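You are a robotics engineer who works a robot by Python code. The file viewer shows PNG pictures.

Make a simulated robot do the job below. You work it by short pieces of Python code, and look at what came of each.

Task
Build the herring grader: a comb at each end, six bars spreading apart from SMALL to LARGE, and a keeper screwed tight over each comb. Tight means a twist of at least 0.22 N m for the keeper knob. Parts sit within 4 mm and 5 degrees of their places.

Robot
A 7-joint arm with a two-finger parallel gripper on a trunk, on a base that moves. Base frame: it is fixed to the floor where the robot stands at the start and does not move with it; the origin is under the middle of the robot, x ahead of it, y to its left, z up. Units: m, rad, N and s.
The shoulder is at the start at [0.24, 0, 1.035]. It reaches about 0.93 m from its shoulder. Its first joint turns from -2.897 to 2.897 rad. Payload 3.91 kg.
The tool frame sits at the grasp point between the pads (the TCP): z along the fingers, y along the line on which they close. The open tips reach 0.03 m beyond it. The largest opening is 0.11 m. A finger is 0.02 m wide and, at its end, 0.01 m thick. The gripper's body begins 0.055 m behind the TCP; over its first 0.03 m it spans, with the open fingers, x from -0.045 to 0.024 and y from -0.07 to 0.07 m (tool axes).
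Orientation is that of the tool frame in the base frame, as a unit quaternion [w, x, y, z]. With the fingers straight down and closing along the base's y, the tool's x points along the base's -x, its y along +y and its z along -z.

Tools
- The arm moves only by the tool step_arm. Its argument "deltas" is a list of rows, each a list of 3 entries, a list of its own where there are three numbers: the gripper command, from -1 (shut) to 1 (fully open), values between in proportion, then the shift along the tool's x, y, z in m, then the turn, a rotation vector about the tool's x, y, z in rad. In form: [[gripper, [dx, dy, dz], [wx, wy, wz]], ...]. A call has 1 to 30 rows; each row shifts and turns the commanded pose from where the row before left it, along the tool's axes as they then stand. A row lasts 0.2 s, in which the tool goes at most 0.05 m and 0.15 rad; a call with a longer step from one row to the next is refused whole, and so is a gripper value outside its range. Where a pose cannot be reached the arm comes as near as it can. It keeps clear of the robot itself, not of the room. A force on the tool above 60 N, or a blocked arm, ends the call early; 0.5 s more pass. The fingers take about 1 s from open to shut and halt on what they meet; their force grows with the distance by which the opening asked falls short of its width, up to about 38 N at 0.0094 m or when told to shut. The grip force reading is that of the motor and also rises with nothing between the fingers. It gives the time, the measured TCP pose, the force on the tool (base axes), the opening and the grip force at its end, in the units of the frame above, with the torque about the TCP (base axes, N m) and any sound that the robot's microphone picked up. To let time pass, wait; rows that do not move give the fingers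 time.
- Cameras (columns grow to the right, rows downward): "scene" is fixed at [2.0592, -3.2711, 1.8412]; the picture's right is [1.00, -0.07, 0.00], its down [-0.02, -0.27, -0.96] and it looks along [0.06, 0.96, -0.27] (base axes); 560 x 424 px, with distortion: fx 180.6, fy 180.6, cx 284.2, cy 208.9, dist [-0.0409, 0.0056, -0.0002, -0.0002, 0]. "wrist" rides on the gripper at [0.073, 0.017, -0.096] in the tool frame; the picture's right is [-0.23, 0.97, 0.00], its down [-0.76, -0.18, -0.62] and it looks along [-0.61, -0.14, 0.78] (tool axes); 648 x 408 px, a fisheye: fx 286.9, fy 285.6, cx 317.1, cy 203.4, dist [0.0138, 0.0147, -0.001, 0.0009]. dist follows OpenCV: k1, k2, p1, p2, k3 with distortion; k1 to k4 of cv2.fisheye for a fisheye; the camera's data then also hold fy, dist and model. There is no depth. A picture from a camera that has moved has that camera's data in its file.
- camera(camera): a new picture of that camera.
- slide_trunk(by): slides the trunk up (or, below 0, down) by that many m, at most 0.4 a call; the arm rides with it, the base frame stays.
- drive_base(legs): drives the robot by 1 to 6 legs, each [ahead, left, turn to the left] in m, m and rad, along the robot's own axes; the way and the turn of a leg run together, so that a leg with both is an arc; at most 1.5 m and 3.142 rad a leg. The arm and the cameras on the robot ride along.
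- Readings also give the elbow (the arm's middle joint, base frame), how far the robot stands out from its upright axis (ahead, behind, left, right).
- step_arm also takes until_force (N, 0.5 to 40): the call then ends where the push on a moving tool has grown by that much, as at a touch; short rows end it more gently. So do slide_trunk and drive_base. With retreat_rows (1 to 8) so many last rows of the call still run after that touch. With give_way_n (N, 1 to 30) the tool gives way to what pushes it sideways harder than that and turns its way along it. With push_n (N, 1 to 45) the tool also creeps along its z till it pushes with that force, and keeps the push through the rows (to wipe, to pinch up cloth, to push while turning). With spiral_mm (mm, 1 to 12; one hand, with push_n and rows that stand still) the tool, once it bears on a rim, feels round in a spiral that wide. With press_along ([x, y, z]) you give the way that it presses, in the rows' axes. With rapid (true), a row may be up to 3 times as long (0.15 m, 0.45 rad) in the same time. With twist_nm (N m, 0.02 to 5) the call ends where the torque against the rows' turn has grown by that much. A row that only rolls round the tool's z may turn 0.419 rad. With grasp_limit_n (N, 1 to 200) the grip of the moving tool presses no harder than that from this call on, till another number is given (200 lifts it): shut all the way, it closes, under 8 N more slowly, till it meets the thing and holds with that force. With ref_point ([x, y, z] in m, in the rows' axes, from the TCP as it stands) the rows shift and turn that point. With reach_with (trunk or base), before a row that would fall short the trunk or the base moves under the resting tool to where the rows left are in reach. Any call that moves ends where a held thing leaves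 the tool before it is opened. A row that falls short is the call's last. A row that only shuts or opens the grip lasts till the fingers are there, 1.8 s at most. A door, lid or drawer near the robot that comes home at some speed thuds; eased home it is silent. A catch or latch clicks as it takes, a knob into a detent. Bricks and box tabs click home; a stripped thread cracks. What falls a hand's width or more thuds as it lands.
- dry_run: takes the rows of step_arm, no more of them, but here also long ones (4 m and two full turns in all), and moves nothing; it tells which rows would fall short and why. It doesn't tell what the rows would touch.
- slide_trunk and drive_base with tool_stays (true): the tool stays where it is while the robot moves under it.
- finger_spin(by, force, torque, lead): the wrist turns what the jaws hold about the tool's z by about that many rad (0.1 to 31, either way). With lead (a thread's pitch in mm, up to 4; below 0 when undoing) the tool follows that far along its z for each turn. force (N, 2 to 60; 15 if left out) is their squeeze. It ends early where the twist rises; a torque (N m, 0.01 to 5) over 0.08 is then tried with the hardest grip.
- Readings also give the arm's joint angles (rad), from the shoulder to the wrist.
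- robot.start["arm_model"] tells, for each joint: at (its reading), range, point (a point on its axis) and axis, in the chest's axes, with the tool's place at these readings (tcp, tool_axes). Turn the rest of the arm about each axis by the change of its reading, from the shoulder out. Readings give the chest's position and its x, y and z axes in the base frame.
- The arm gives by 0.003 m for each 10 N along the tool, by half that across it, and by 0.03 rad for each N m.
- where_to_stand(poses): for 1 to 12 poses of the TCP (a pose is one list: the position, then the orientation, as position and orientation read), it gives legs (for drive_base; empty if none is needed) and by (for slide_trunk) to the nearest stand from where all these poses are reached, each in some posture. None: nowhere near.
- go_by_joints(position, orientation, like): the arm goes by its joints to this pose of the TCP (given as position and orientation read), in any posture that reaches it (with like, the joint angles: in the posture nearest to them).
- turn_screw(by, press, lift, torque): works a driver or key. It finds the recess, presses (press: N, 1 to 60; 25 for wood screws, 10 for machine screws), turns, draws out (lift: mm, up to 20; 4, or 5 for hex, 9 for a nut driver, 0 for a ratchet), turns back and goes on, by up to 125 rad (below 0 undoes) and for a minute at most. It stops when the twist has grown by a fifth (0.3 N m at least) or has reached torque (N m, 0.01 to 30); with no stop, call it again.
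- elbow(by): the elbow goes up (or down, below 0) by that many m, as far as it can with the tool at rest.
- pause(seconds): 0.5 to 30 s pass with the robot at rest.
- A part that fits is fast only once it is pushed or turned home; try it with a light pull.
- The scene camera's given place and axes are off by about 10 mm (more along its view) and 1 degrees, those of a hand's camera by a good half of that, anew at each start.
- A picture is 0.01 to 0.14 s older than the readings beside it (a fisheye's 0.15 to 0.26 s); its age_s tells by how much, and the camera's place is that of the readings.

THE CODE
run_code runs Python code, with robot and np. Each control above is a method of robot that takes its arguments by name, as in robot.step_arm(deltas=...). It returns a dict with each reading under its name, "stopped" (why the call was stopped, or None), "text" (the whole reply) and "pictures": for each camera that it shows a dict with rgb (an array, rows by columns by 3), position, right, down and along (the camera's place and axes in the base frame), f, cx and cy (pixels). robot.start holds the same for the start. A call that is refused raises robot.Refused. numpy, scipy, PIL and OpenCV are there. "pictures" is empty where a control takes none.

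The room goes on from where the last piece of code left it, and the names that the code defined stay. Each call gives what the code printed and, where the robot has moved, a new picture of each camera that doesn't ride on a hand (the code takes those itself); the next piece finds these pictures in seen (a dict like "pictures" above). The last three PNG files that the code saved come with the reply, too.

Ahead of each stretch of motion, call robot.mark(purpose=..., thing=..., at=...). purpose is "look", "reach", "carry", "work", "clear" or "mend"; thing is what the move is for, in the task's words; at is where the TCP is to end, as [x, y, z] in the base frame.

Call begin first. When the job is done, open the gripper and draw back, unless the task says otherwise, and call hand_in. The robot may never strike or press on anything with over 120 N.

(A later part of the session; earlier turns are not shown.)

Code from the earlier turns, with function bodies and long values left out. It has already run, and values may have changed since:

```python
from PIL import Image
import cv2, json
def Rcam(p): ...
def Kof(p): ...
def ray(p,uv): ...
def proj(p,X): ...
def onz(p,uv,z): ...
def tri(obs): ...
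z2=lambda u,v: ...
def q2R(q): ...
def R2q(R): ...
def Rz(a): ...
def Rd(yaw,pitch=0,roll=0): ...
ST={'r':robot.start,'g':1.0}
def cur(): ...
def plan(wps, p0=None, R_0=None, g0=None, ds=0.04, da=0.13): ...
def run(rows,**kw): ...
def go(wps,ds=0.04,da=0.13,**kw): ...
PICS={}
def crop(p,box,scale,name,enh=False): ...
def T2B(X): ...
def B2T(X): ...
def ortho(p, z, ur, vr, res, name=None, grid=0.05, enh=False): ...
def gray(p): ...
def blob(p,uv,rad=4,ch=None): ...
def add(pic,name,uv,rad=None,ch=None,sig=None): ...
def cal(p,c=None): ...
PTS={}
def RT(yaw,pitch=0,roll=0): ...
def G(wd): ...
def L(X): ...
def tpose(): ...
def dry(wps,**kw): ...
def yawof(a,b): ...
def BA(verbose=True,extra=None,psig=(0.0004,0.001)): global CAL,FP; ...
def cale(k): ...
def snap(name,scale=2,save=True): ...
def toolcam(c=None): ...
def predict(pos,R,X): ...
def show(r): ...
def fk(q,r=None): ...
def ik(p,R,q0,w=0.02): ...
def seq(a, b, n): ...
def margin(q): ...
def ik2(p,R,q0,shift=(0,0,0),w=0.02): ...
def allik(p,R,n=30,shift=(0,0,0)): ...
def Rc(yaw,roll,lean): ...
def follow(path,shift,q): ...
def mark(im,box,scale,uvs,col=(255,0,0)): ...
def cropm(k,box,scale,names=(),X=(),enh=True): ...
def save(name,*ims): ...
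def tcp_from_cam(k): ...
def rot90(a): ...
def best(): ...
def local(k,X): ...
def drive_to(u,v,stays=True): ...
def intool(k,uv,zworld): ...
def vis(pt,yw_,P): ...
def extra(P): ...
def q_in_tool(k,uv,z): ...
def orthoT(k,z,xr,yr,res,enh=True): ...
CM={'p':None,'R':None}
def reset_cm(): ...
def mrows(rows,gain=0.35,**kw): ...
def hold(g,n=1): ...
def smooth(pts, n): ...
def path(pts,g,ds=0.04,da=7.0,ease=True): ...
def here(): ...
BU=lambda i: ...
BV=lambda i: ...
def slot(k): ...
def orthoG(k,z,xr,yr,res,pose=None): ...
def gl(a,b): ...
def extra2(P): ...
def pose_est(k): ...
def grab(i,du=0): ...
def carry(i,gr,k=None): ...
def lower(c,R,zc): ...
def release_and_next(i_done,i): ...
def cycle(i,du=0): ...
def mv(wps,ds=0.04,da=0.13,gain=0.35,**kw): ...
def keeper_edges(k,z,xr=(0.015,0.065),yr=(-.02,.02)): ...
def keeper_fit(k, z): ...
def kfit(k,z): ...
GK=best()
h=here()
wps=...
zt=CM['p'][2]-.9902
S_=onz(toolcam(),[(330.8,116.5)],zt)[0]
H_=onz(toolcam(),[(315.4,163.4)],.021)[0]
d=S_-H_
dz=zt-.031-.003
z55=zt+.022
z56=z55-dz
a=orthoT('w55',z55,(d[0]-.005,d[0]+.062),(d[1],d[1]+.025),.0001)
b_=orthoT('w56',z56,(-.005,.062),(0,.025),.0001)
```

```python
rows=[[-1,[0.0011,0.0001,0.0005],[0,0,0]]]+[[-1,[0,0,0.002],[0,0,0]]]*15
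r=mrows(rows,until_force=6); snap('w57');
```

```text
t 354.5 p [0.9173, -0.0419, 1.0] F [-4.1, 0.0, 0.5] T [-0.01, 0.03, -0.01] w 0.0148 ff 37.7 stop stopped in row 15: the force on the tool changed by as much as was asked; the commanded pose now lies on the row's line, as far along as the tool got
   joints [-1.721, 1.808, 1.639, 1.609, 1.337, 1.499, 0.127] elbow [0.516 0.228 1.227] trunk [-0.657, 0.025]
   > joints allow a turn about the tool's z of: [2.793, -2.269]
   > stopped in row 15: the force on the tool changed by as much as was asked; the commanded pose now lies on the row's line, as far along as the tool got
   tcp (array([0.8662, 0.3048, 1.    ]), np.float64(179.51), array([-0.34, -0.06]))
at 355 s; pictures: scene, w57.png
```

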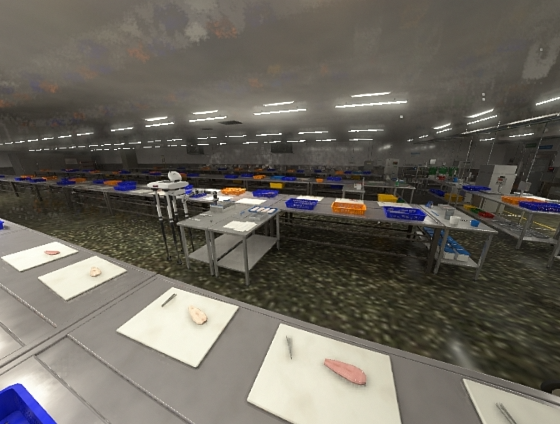

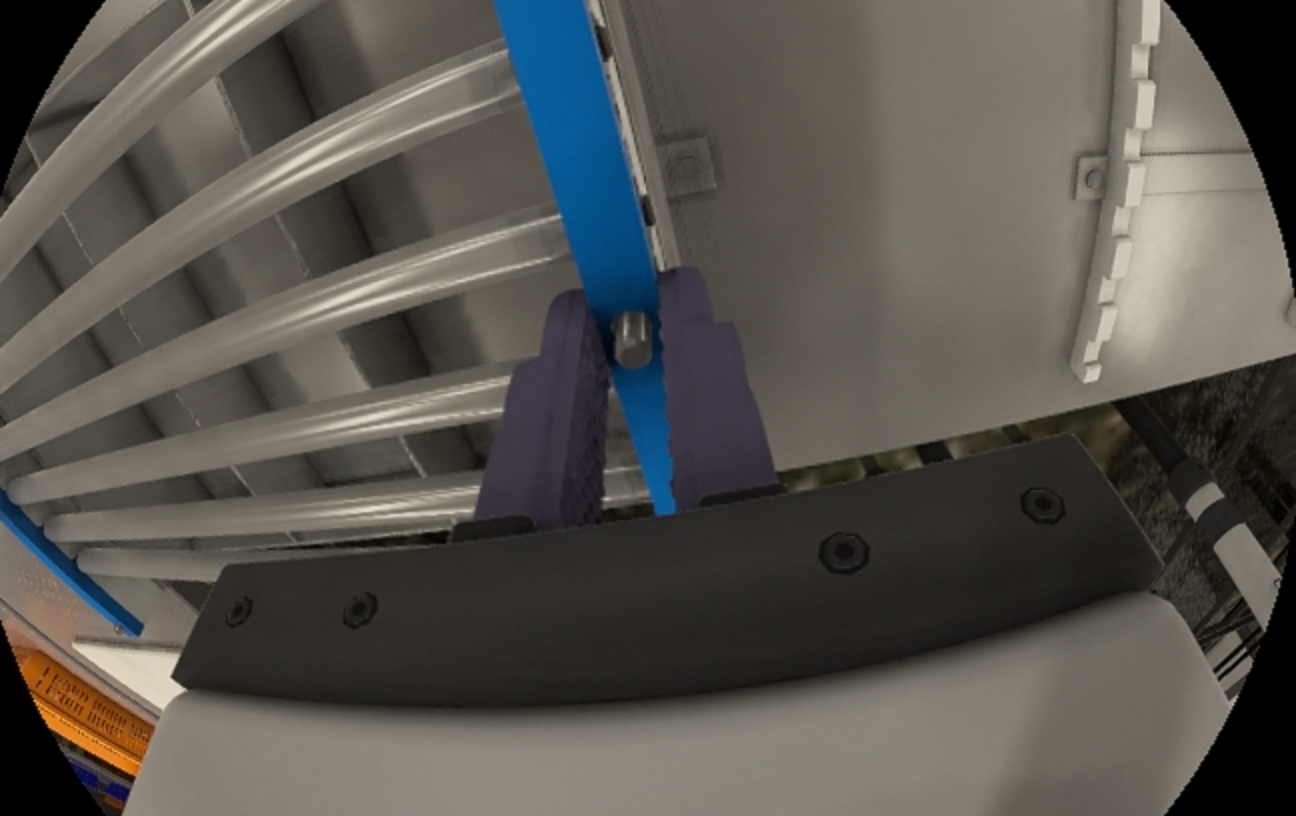

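```python
BA(['n'],extra=extra2,psig=(0.0009,0.0018)); n=B2T(PTS['nR'])
reset_cm(); h=here()
robot.mark(purpose='clear',thing='keeper',at=L(T2B([h[0],h[1],1.05])))
mrows(hold(G(.026),1),gain=.5)
robot.mark(purpose='reach',thing='second keeper knob',at=L(T2B([n[0],n[1],.883])))
wps=path([h,[h[0],h[1],1.075,h[3]],[1.0,.08,1.05,181],[n[0],n[1],.99,182.5],[n[0],n[1],.925,182.5]],G(.052),ds=.04)
wps=[(a,b,G(.03) if i<2 else c_,d_) for i,(a,b,c_,d_) in enumerate(wps)]
mv(wps,da=.15,gain=.8); snap('w58',save=False)
zt=best()[0][2]-.8712
b=blob(PICS['w58'],proj(cal('w58'),[PTS['nR']])[0],12); X=onz(toolcam(),[b],zt)[0]; print(b,X)
save('c23',orthoT('w58',zt,(-.03,.03),(-.03,.03),.0001),PICS['w58']['rgb'])
```

```text
CAL mm [0.3049 3.6009 4.4931] deg [-0.0523 -0.1081  0.2741] sd [0.4044 0.4748 0.5978] [0.0714 0.0659 0.0619] rms 0.6136646820404964 FP [ 0.0008  0.0096  0.0299 -0.0004  0.0003]
nL [1.1235 0.3366 0.8733] sd [0.8 0.5 1.1] [('w12', 0.2), ('w2', 0.1), ('w30', 0.0), ('w32', 0.0), ('w42', 0.0)]
nR [ 1.1488 -0.1626  0.87  ] sd [0.6 0.7 1. ] [('w2', 0.1), ('w24', 0.0), ('w25', 0.0), ('w51', 0.0)]
t 355.7 p [0.9173, -0.042, 1.0] F [0.1, 0.5, 0.1] T [0.0, 0.04, 0.01] w 0.0257 ff 0.1 stop None
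   joints [-1.723, 1.81, 1.639, 1.613, 1.337, 1.499, 0.126] elbow [0.512 0.231 1.227] trunk [-0.657, 0.025]
   > mean force: [-0.26, 0.26, -0.23]
   > joints allow a turn about the tool's z of: [2.793, -2.269]
   innovation mm [ 0.  -0.1  0. ] deg [ 0.13  0.09 -0.11]
   tcp (array([0.8662, 0.3047, 1.    ]), np.float64(179.63), array([-0.25,  0.07]))
t 359.9 p [1.0055, -0.583, 0.9261] F [-0.4, -1.0, 0.2] T [0.0, 0.03, 0.0] w 0.0519 ff 0.0 stop None
   joints [-0.562, 1.695, 1.777, 1.265, 1.395, 1.415, -0.733] elbow [0.852 0.035 1.182] trunk [-0.657, 0.025]
   > joints allow a turn about the tool's z of: [3.665, -2.269]
   innovation mm [ 1.9 -1.3  1.1] deg [ 0.23 -0.04 -0.27]
   tcp (array([ 1.1507, -0.1639,  0.9261]), np.float64(-177.23), array([-0.05,  0.22]))
[318.0304 141.4862] [-0.004   0.0001  0.0544]
at 360 s; pictures: scene, c23.png
```

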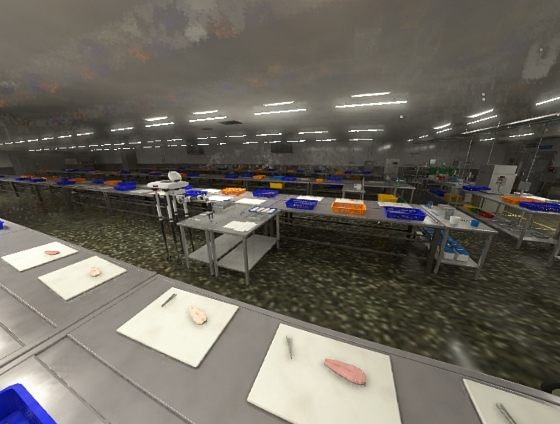

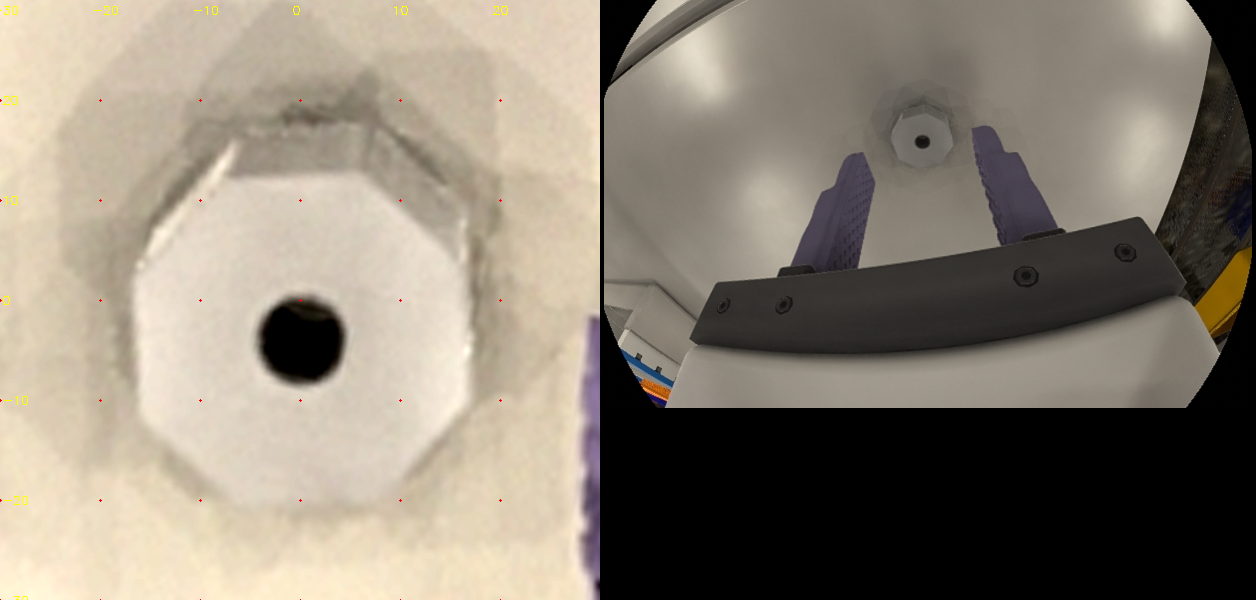

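```python
CM['p'],CM['R']=best(); c=CM['p']+CM['R']@(X+[.001,0,0]); yk=tpose()[1]%360+2.6
mv([([c[0],c[1],.90],RT(yk),G(.046),.016),([c[0],c[1],.884],None,G(.046),.008)],gain=.6); snap('w59',save=False)
zt=best()[0][2]-.8712
b=blob(PICS['w59'],proj(toolcam(),[[0,0,zt]])[0],16); X=onz(toolcam(),[b],zt)[0]; print(b,X)
save('c23',orthoT('w59',zt,(-.03,.03),(-.03,.03),.0001))
```

```text
t 361.2 p [1.0023, -0.5801, 0.8835] F [0.5, -0.4, 0.2] T [0.01, 0.01, 0.01] w 0.046 ff 0.0 stop None
   joints [-0.565, 1.641, 1.815, 1.272, 1.429, 1.353, -0.78] elbow [0.853 0.038 1.161] trunk [-0.657, 0.025]
   > joints allow a turn about the tool's z of: [3.665, -2.269]
   innovation mm [-1.   0.4 -0.5] deg [-0.21  0.15  0.17]
   tcp (array([ 1.1466, -0.1624,  0.8835]), np.float64(-174.79), array([ 0.17, -0.2 ]))
[317.77   177.1246] [-0.0009  0.0006  0.0124]
at 361 s; pictures: scene, c23.png
```

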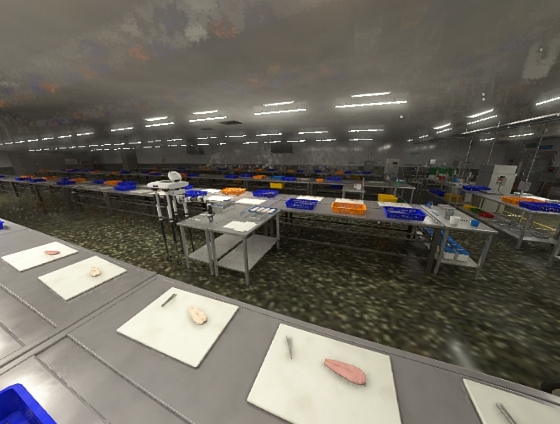

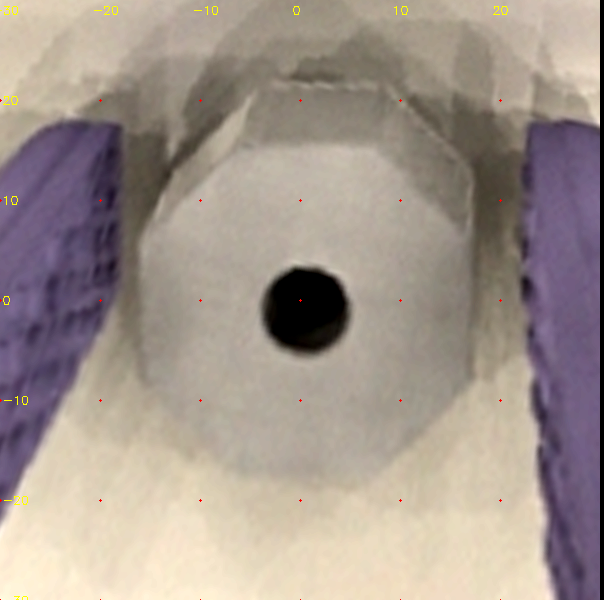

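```python
r=mrows([[G(.046),[-.0007,.0004,0],[0,0,0]]]+hold(-1,3),gain=.6); snap('w60',save=False)
assert .030<r['width']<.035
b=blob(PICS['w60'],(316.3,177),16); KN=onz(toolcam(),[b],.0122)[0]; print(b,KN)
robot.mark(purpose='carry',thing='keeper knob onto the LARGE stud',at=L(T2B([.867,.3055,1.018])))
CM['p'],CM['R']=best(); h=here()
wps=path([h,[h[0],h[1],1.02,h[3]+10],[.97,.10,1.06,245],[.867,.275,1.06,269.4],[.867,.277,1.036,269.4]],-1,ds=.029,da=7)
r=mv(wps,da=.15,gain=.8); snap('w61'); print(kfit('w61',.059),blob(PICS['w61'],b,16))
```

```text
t 362.5 p [1.003, -0.5799, 0.8839] F [-0.6, 0.5, -1.0] T [-0.03, -0.05, -0.03] w 0.032 ff 37.9 stop None
   joints [-0.567, 1.641, 1.815, 1.278, 1.431, 1.353, -0.782] elbow [0.853 0.038 1.159] trunk [-0.657, 0.025]
   > mean force: [0.03, -0.25, 0.19]
   > joints allow a turn about the tool's z of: [3.665, -2.269]
   innovation mm [0.8 1.1 0.2] deg [-0.08  0.06  0.18]
   tcp (array([ 1.1472, -0.1619,  0.8839]), np.float64(-174.91), array([ 0.17, -0.2 ]))
[316.0475 175.89  ] [ 0.     -0.      0.0122]
t 367.7 p [0.9064, -0.0686, 1.0363] F [-0.1, 0.1, 0.0] T [-0.01, -0.02, 0.01] w 0.032 ff 37.8 stop None
   joints [-1.738, 1.876, 1.59, 1.679, 1.269, 1.524, -1.497] elbow [0.509 0.218 1.249] trunk [-0.657, 0.025]
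   > joints allow a turn about the tool's z of: [4.538, -1.047]
   innovation mm [-0.9 -1.1  0.3] deg [0.25 0.03 0.15]
   tcp (array([0.8661, 0.2759, 1.0363]), np.float64(-90.75), array([-0.25,  0.03]))
{'cx': 0.02729, 'cy': 0.00185, 'length': 0.282, 'slope': 0.00188, 'z': 0.06135} [315.6241 175.6701]
at 368 s; pictures: scene, w61.png
```

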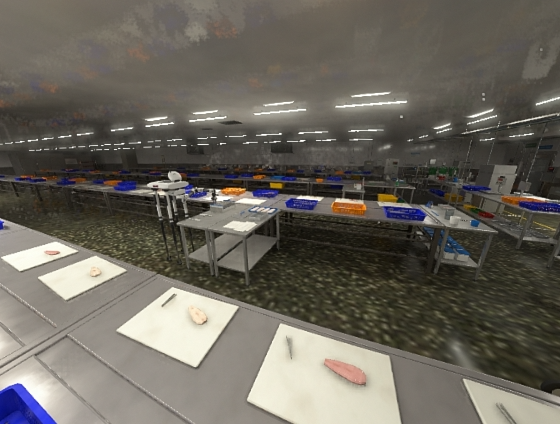

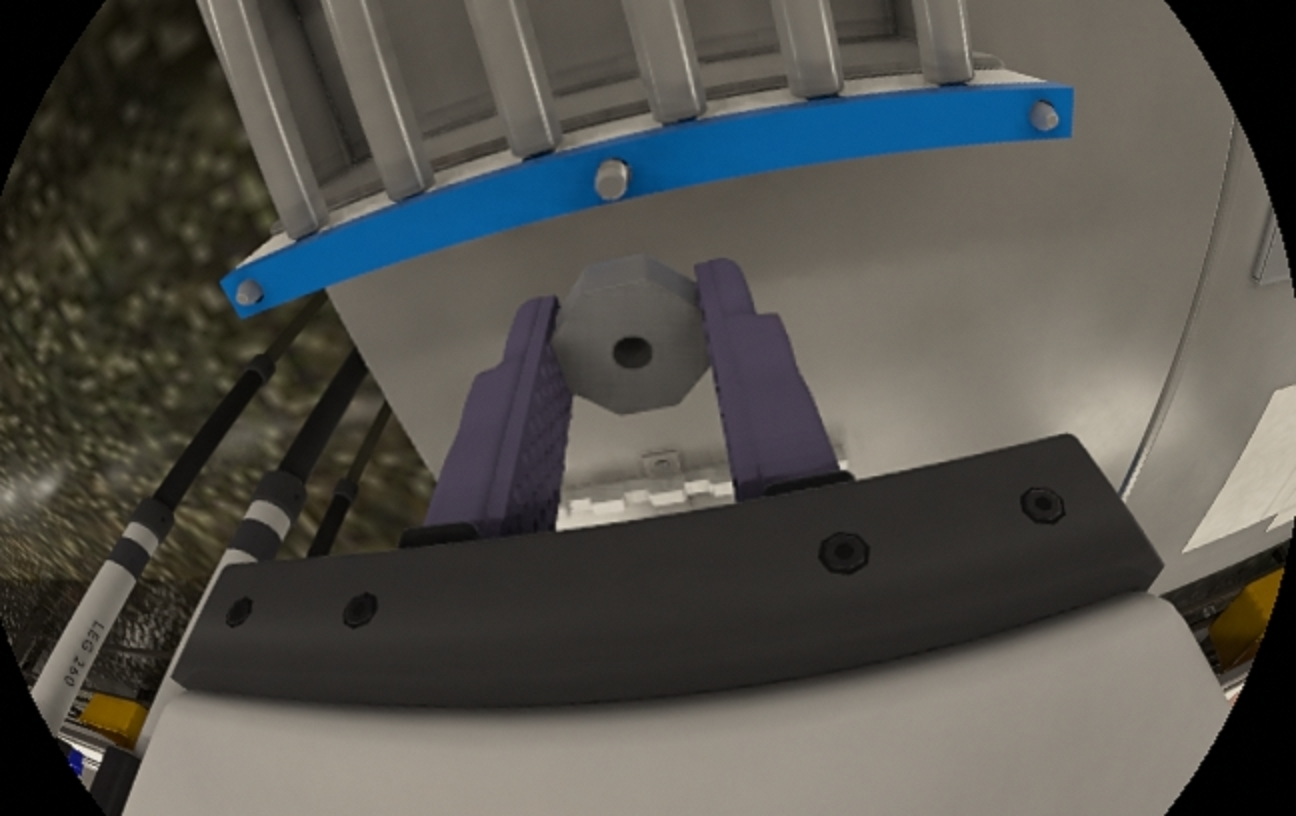

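```python
print(onz(toolcam(),[(305.2,92.3)],.0494)); im=cropm('w61',(285,68,325,113),12,X=[])
CM['p'],CM['R']=best()
mrows([[-1,[.0092,.0006,.002],[0,0,0]]]*3+[[-1,[0,0,.004],[0,0,0]]],gain=.5); snap('w62',save=False); f=kfit('w62',.051); print(f)
save('c18',im,PICS['w62']['rgb'])
```

```text
[[0.0274 0.0008 0.0494]]
t 368.9 p [0.9193, -0.0437, 1.0263] F [0.6, -1.2, -0.1] T [0.0, -0.03, -0.03] w 0.032 ff 38.2 stop None
   joints [-1.717, 1.852, 1.62, 1.593, 1.29, 1.522, -1.429] elbow [0.521 0.221 1.242] trunk [-0.657, 0.025]
   > joints allow a turn about the tool's z of: [4.363, -1.396]
   innovation mm [ 1.3  0.1 -0.3] deg [-0.02 -0.01  0.03]
   tcp (array([0.8687, 0.3039, 1.0263]), np.float64(-90.75), array([-0.25,  0.03]))
{'cx': -0.0003, 'cy': -0.00078, 'length': 0.28205, 'slope': 0.00229, 'z': 0.04991}
at 369 s; pictures: scene, c18.png
```

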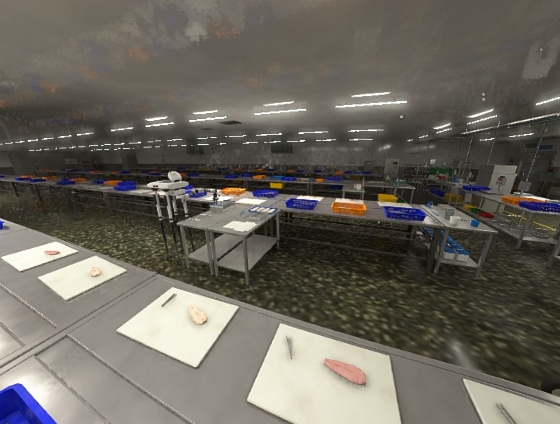

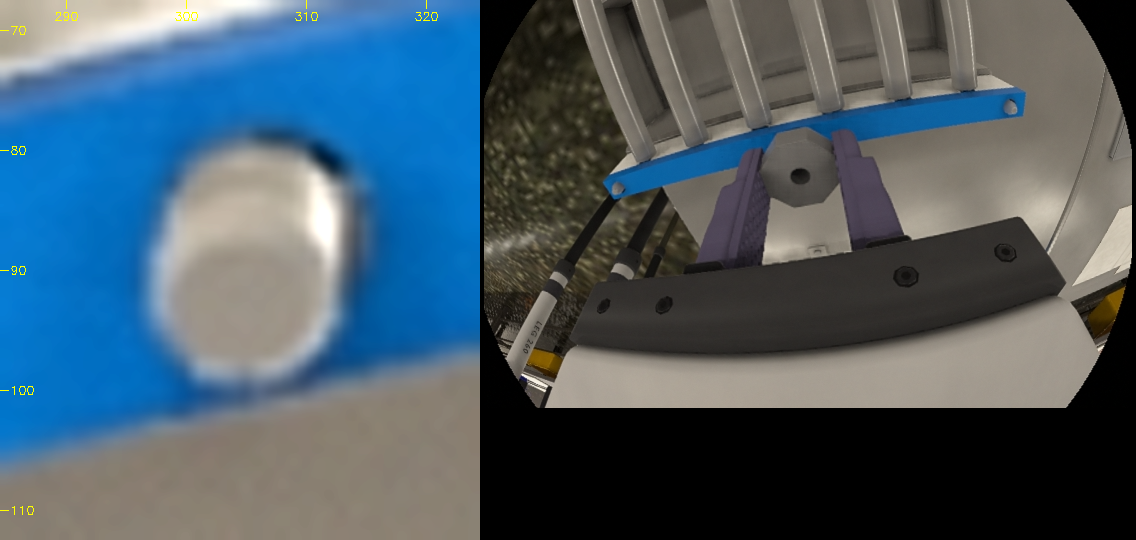

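```python
r=mrows([[-1,[-.0006,-.0016,.0003],[0,0,0]]]+[[-1,[0,0,.001],[0,0,0]]]*14,until_force=4); snap('w63',save=False); print(kfit('w63',.042),blob(PICS['w63'],(316,176),16))
save('c18',crop(PICS['w63'],(230,80,410,230),5,None))
```

```text
t 371.3 p [0.9185, -0.0429, 1.0187] F [-0.6, 3.8, 0.0] T [0.1, -0.04, -0.01] w 0.032 ff 38.1 stop stopped in row 10: the force on the tool changed by as much as was asked; the commanded pose now lies on the row's line, as far along as the tool got
   joints [-1.723, 1.845, 1.628, 1.606, 1.302, 1.508, -1.433] elbow [0.513 0.22  1.235] trunk [-0.657, 0.025]
   > joints allow a turn about the tool's z of: [4.363, -1.571]
   > stopped in row 10: the force on the tool changed by as much as was asked; the commanded pose now lies on the row's line, as far along as the tool got
   tcp (array([0.8677, 0.3043, 1.0187]), np.float64(-90.68), array([-0.12,  0.22]))
{'cx': -0.00053, 'cy': 0.00067, 'length': 0.28205, 'slope': 0.00229, 'z': 0.04113} [315.687  175.7696]
at 371 s; pictures: scene, c18.png
```

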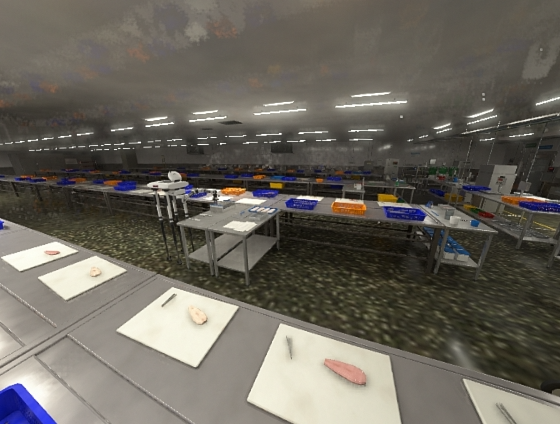

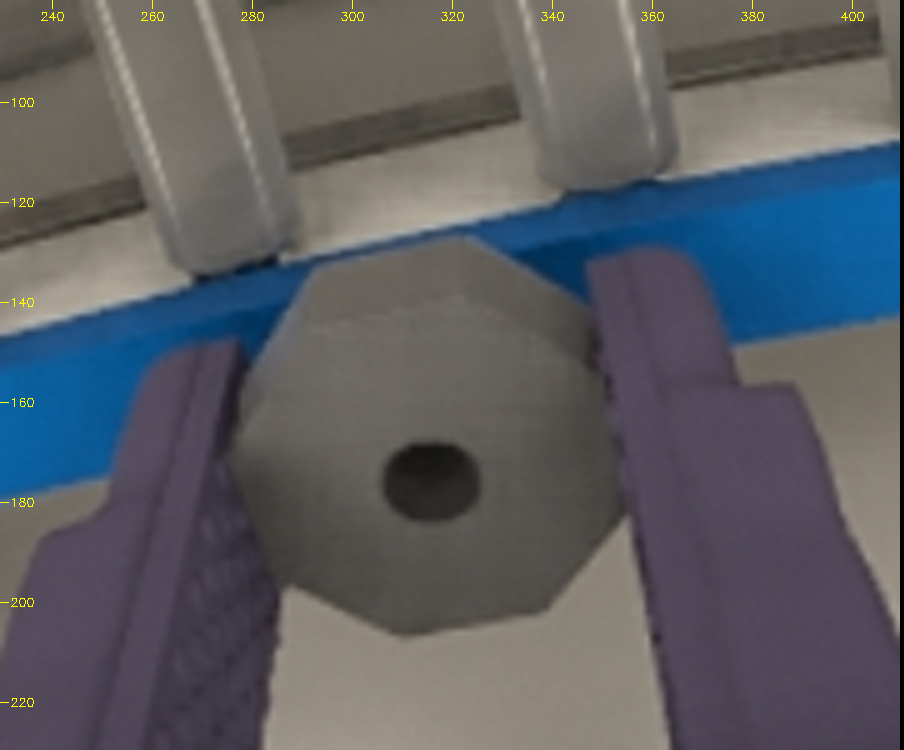

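```python
robot.mark(purpose='work',thing='second keeper knob',at=L(T2B([.867,.3055,1.013])))
r=robot.finger_spin(by=31,force=15,torque=0.32,lead=1.25); ST['r']=r; show(r); print(tpose()); snap('w64');
```

```text
t 433.9 p [0.9187, -0.0418, 1.0139] F [0.5, -0.5, -0.2] T [0.0, -0.03, 0.02] w 0.0507 ff 0.0 stop None
   joints [-1.733, 1.702, 1.501, 1.613, 1.431, 1.616, 2.557] elbow [0.511 0.237 1.191] trunk [-0.657, 0.025]
   > mean force: [-0.3, -0.25, -0.05]
   > fingers rolled: 19.722
   > strokes: 7
(array([0.8675, 0.3054, 1.0139]), np.float64(39.5), array([ 1.14, -0.12]))
at 434 s; pictures: scene, w64.png
```

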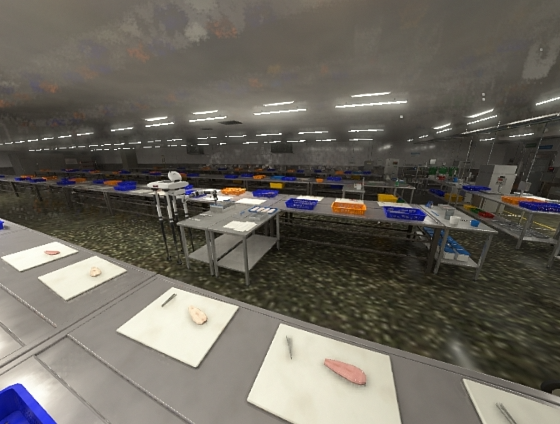

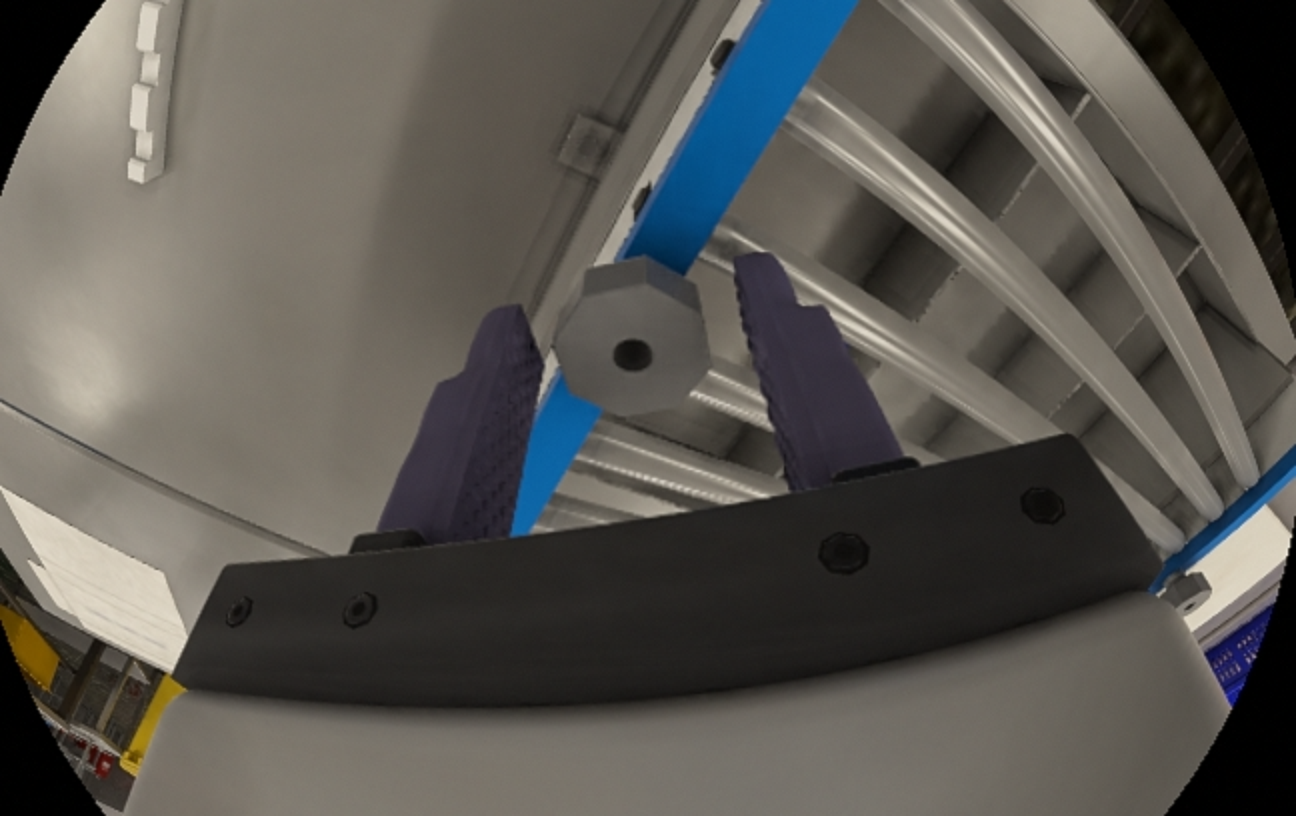

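```python
r=robot.finger_spin(by=31,force=15,torque=0.32,lead=1.25); ST['r']=r; show(r); print(tpose()); snap('w65');
```

```text
t 472.1 p [0.9182, -0.0418, 1.0138] F [-0.7, 0.0, -0.6] T [0.0, 0.01, -0.01] w 0.0501 ff 0.0 stop the twist at the wrist rose to the torque asked for
   joints [-1.73, 1.712, 1.515, 1.604, 1.417, 1.609, 2.37] elbow [0.512 0.232 1.196] trunk [-0.657, 0.025]
   > mean force: [-0.29, 0.0, -0.07]
   > fingers rolled: 6.004
   > strokes: 4
   > stopped: the twist at the wrist rose to the torque asked for
(array([0.867 , 0.3052, 1.0138]), np.float64(50.38), array([ 0.84, -0.38]))
at 472 s; pictures: scene, w65.png
```

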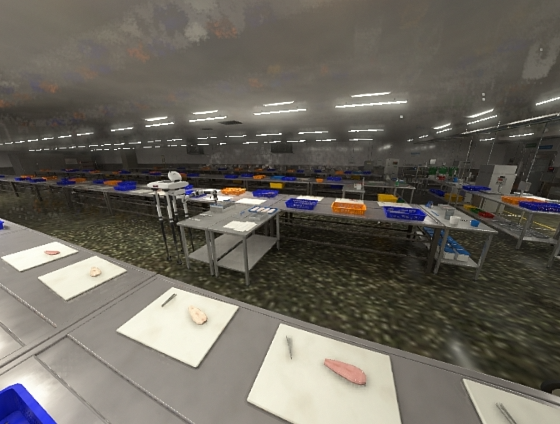

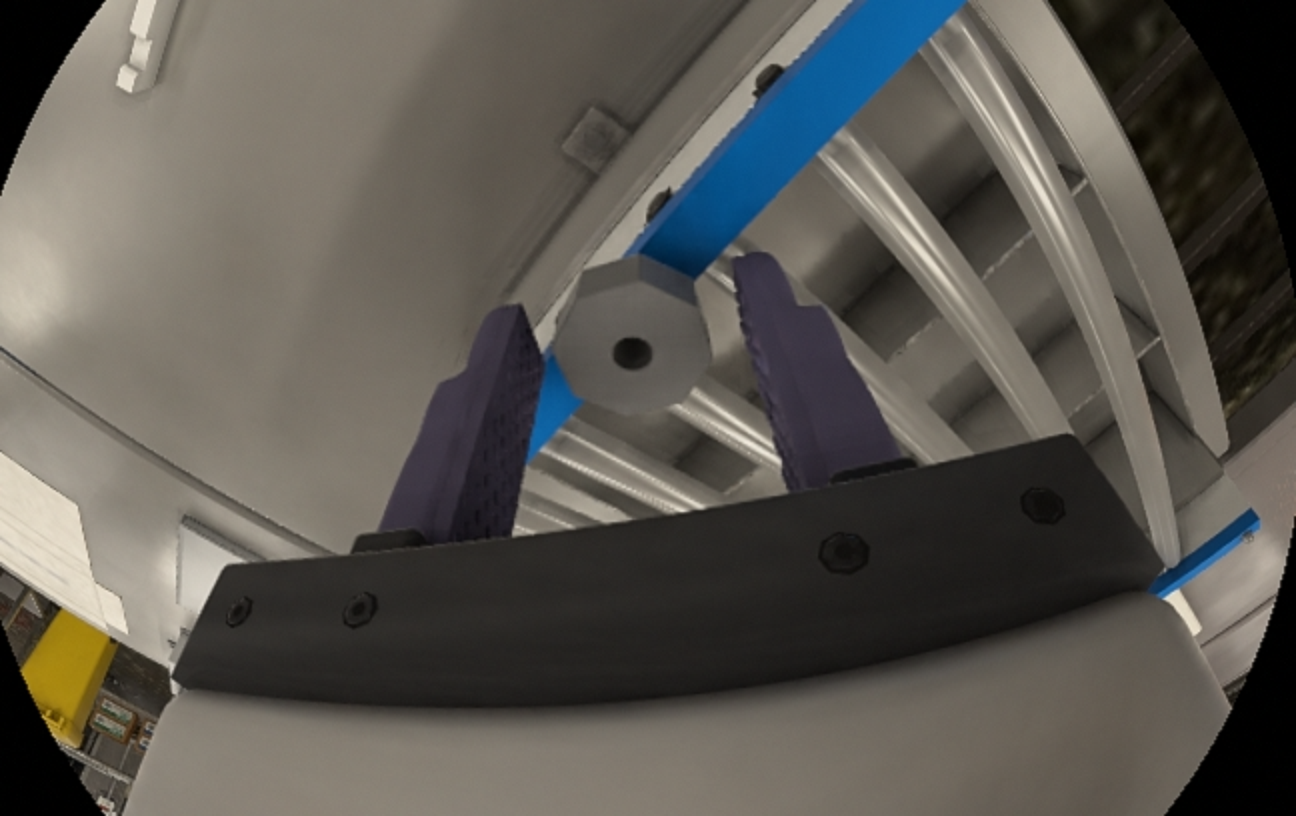

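```python
save('c23',orthoT('w50',.0118,(-.022,.024),(-.022,.022),.0001),orthoT('w64',.0122,(-.022,.024),(-.022,.022),.0001),orthoT('w65',.0122,(-.022,.024),(-.022,.022),.0001))
for k in('w47','w49','w50','w63','w64','w65'):
    b=blob(PICS[k],(316,177),16); print(k,b,B2T(PICS[k]['tcp'][0]),B2T(tcp_from_cam(k)[0]))
```

```text
w47 [316.2643 178.53  ] [0.8714 0.6852 1.0181] [0.8702 0.6863 1.0183]
w49 [316.4094 178.2987] [0.8712 0.6846 1.0134] [0.8715 0.6839 1.0129]
w50 [316.4578 178.7476] [0.8708 0.684  1.0129] [0.8709 0.6846 1.0122]
w63 [315.7026 175.7503] [0.8677 0.3043 1.0187] [0.8653 0.3053 1.0185]
w64 [315.9355 177.2454] [0.8675 0.3054 1.0139] [0.866  0.3046 1.0149]
w65 [315.6996 176.2672] [0.867  0.3052 1.0138] [0.8656 0.3045 1.0136]
at 472 s; pictures: c23.png
```

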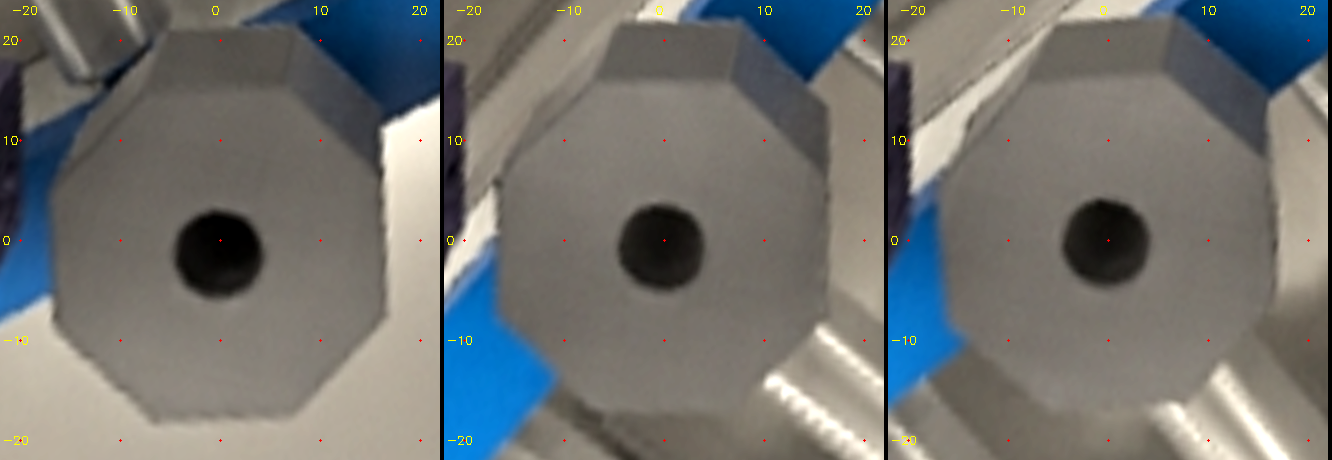

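```python
reset_cm(); h=here()
robot.mark(purpose='clear',thing='herring grader',at=L(T2B([.78,.36,1.2])))
wps=path([h,[h[0],h[1],1.10,h[3]],[.78,.36,1.20,45]],1.0,ds=.035)
wps=[(a,b,G(.06) if i<1 else 1.0,d_) for i,(a,b,c_,d_) in enumerate(wps)]
mv(wps,da=.15,gain=.8); snap('w66')
save('o17',ortho(cal('w66'),.97,(.68,1.06),(.24,.76),.0005,None,grid=.05))
```

```text
t 474.1 p [0.8582, 0.0423, 1.1995] F [0.6, -0.4, 0.9] T [0.02, 0.01, -0.01] w 0.1099 ff 0.0 stop None
   joints [-1.834, 1.927, 1.292, 1.349, 1.258, 1.904, 2.728] elbow [0.478 0.209 1.276] trunk [-0.657, 0.025]
   > joints allow a turn about the tool's z of: [0.175, -0.349]
   innovation mm [-0.1  0.7 -0.5] deg [0.45 0.09 0.04]
   tcp (array([0.7799, 0.3607, 1.1995]), np.float64(44.96), array([ 0.25, -0.38]))
at 474 s; pictures: scene, w66.png, o17.png
```

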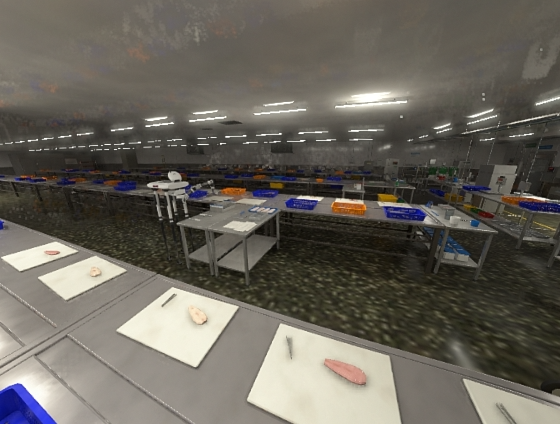

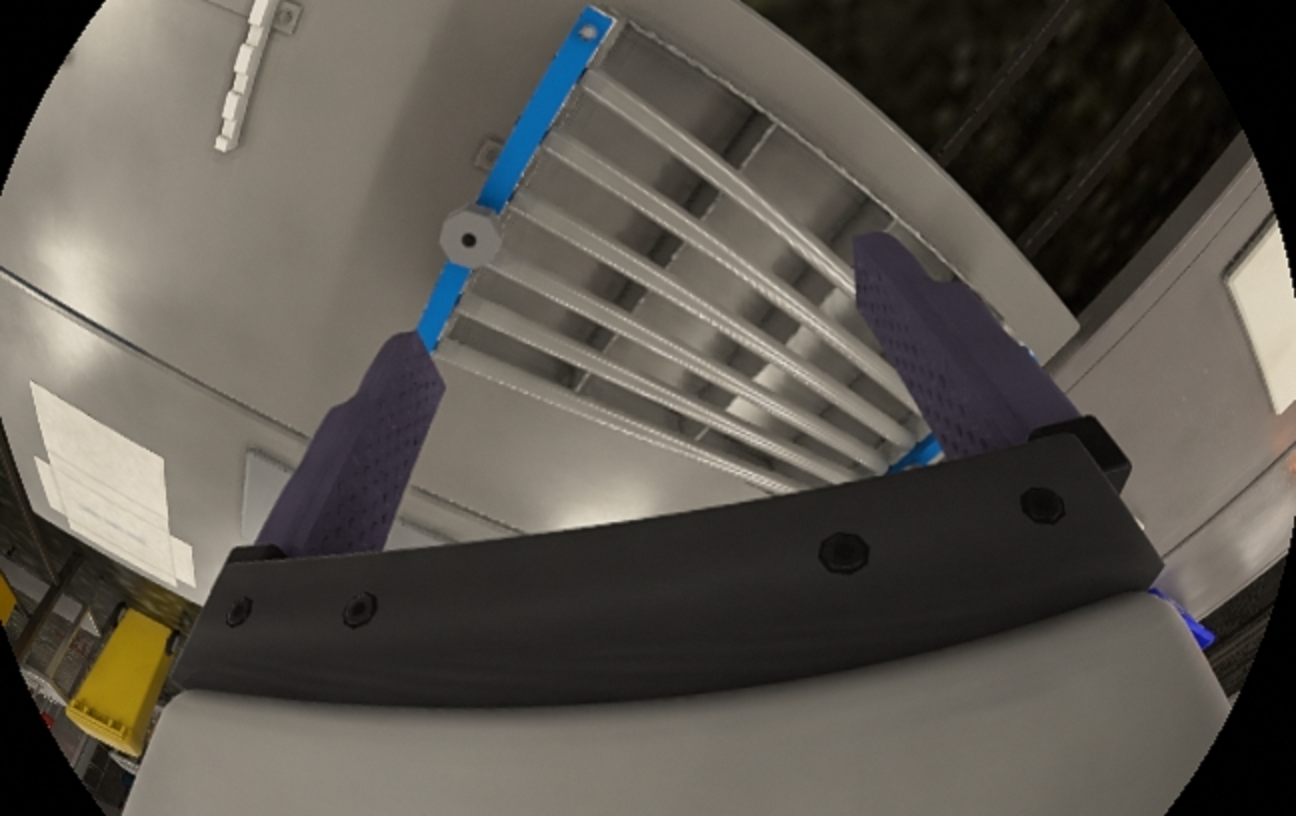

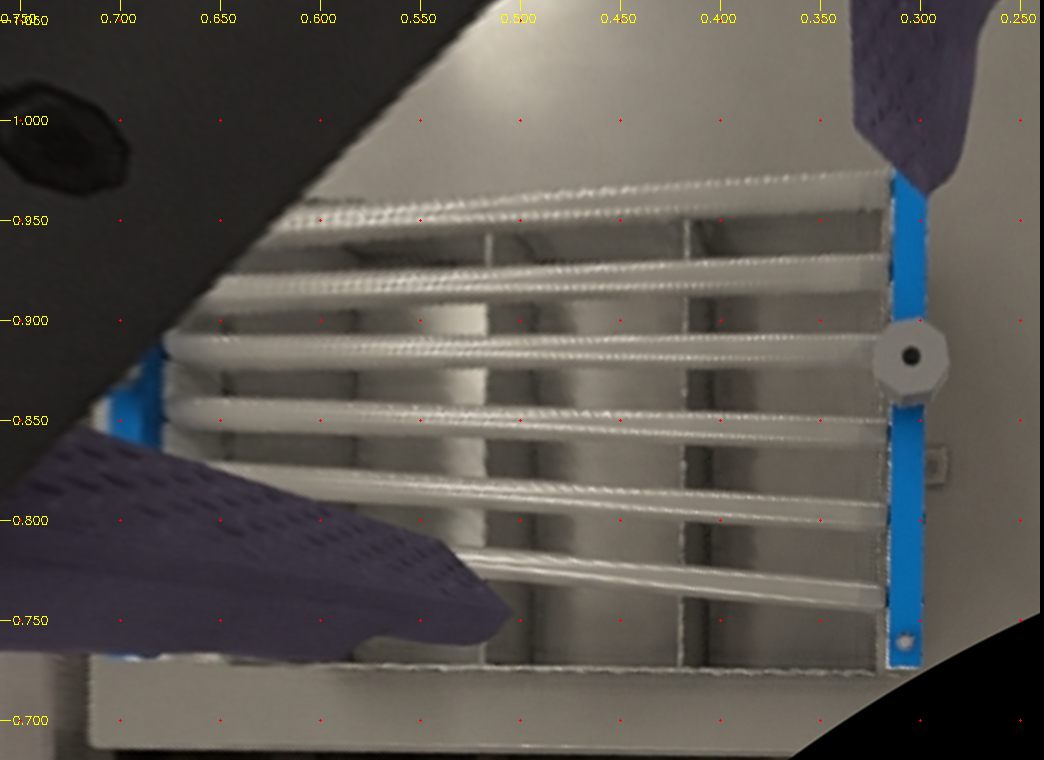

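```python
ims=[]
for k in('w1','w0'):
    vs=np.arange(.70,.29,-.0003); zs=np.arange(.92,.84,-.0003); Z,V=np.meshgrid(zs,vs,indexing='ij')
    X=T2B(np.c_[.7245+(V.ravel()-.3)*.01,V.ravel(),Z.ravel()]); uv=proj(cale(k),X).astype(np.float32).reshape(Z.shape+(2,))
    ims.append(cv2.remap(PICS[k]['rgb'],uv[...,0],uv[...,1],cv2.INTER_CUBIC))
Image.fromarray(np.vstack(ims)).save('label.png')
```

```text
at 474 s; pictures: label.png
```

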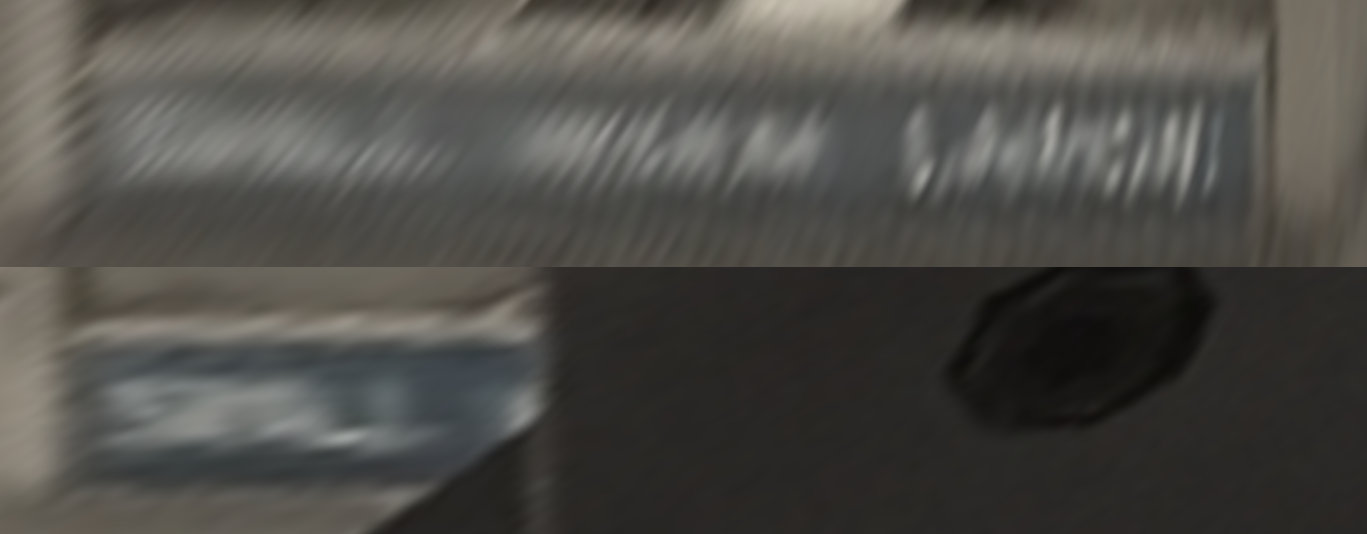

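Request:
hand_in()

```text
Handed in.
```

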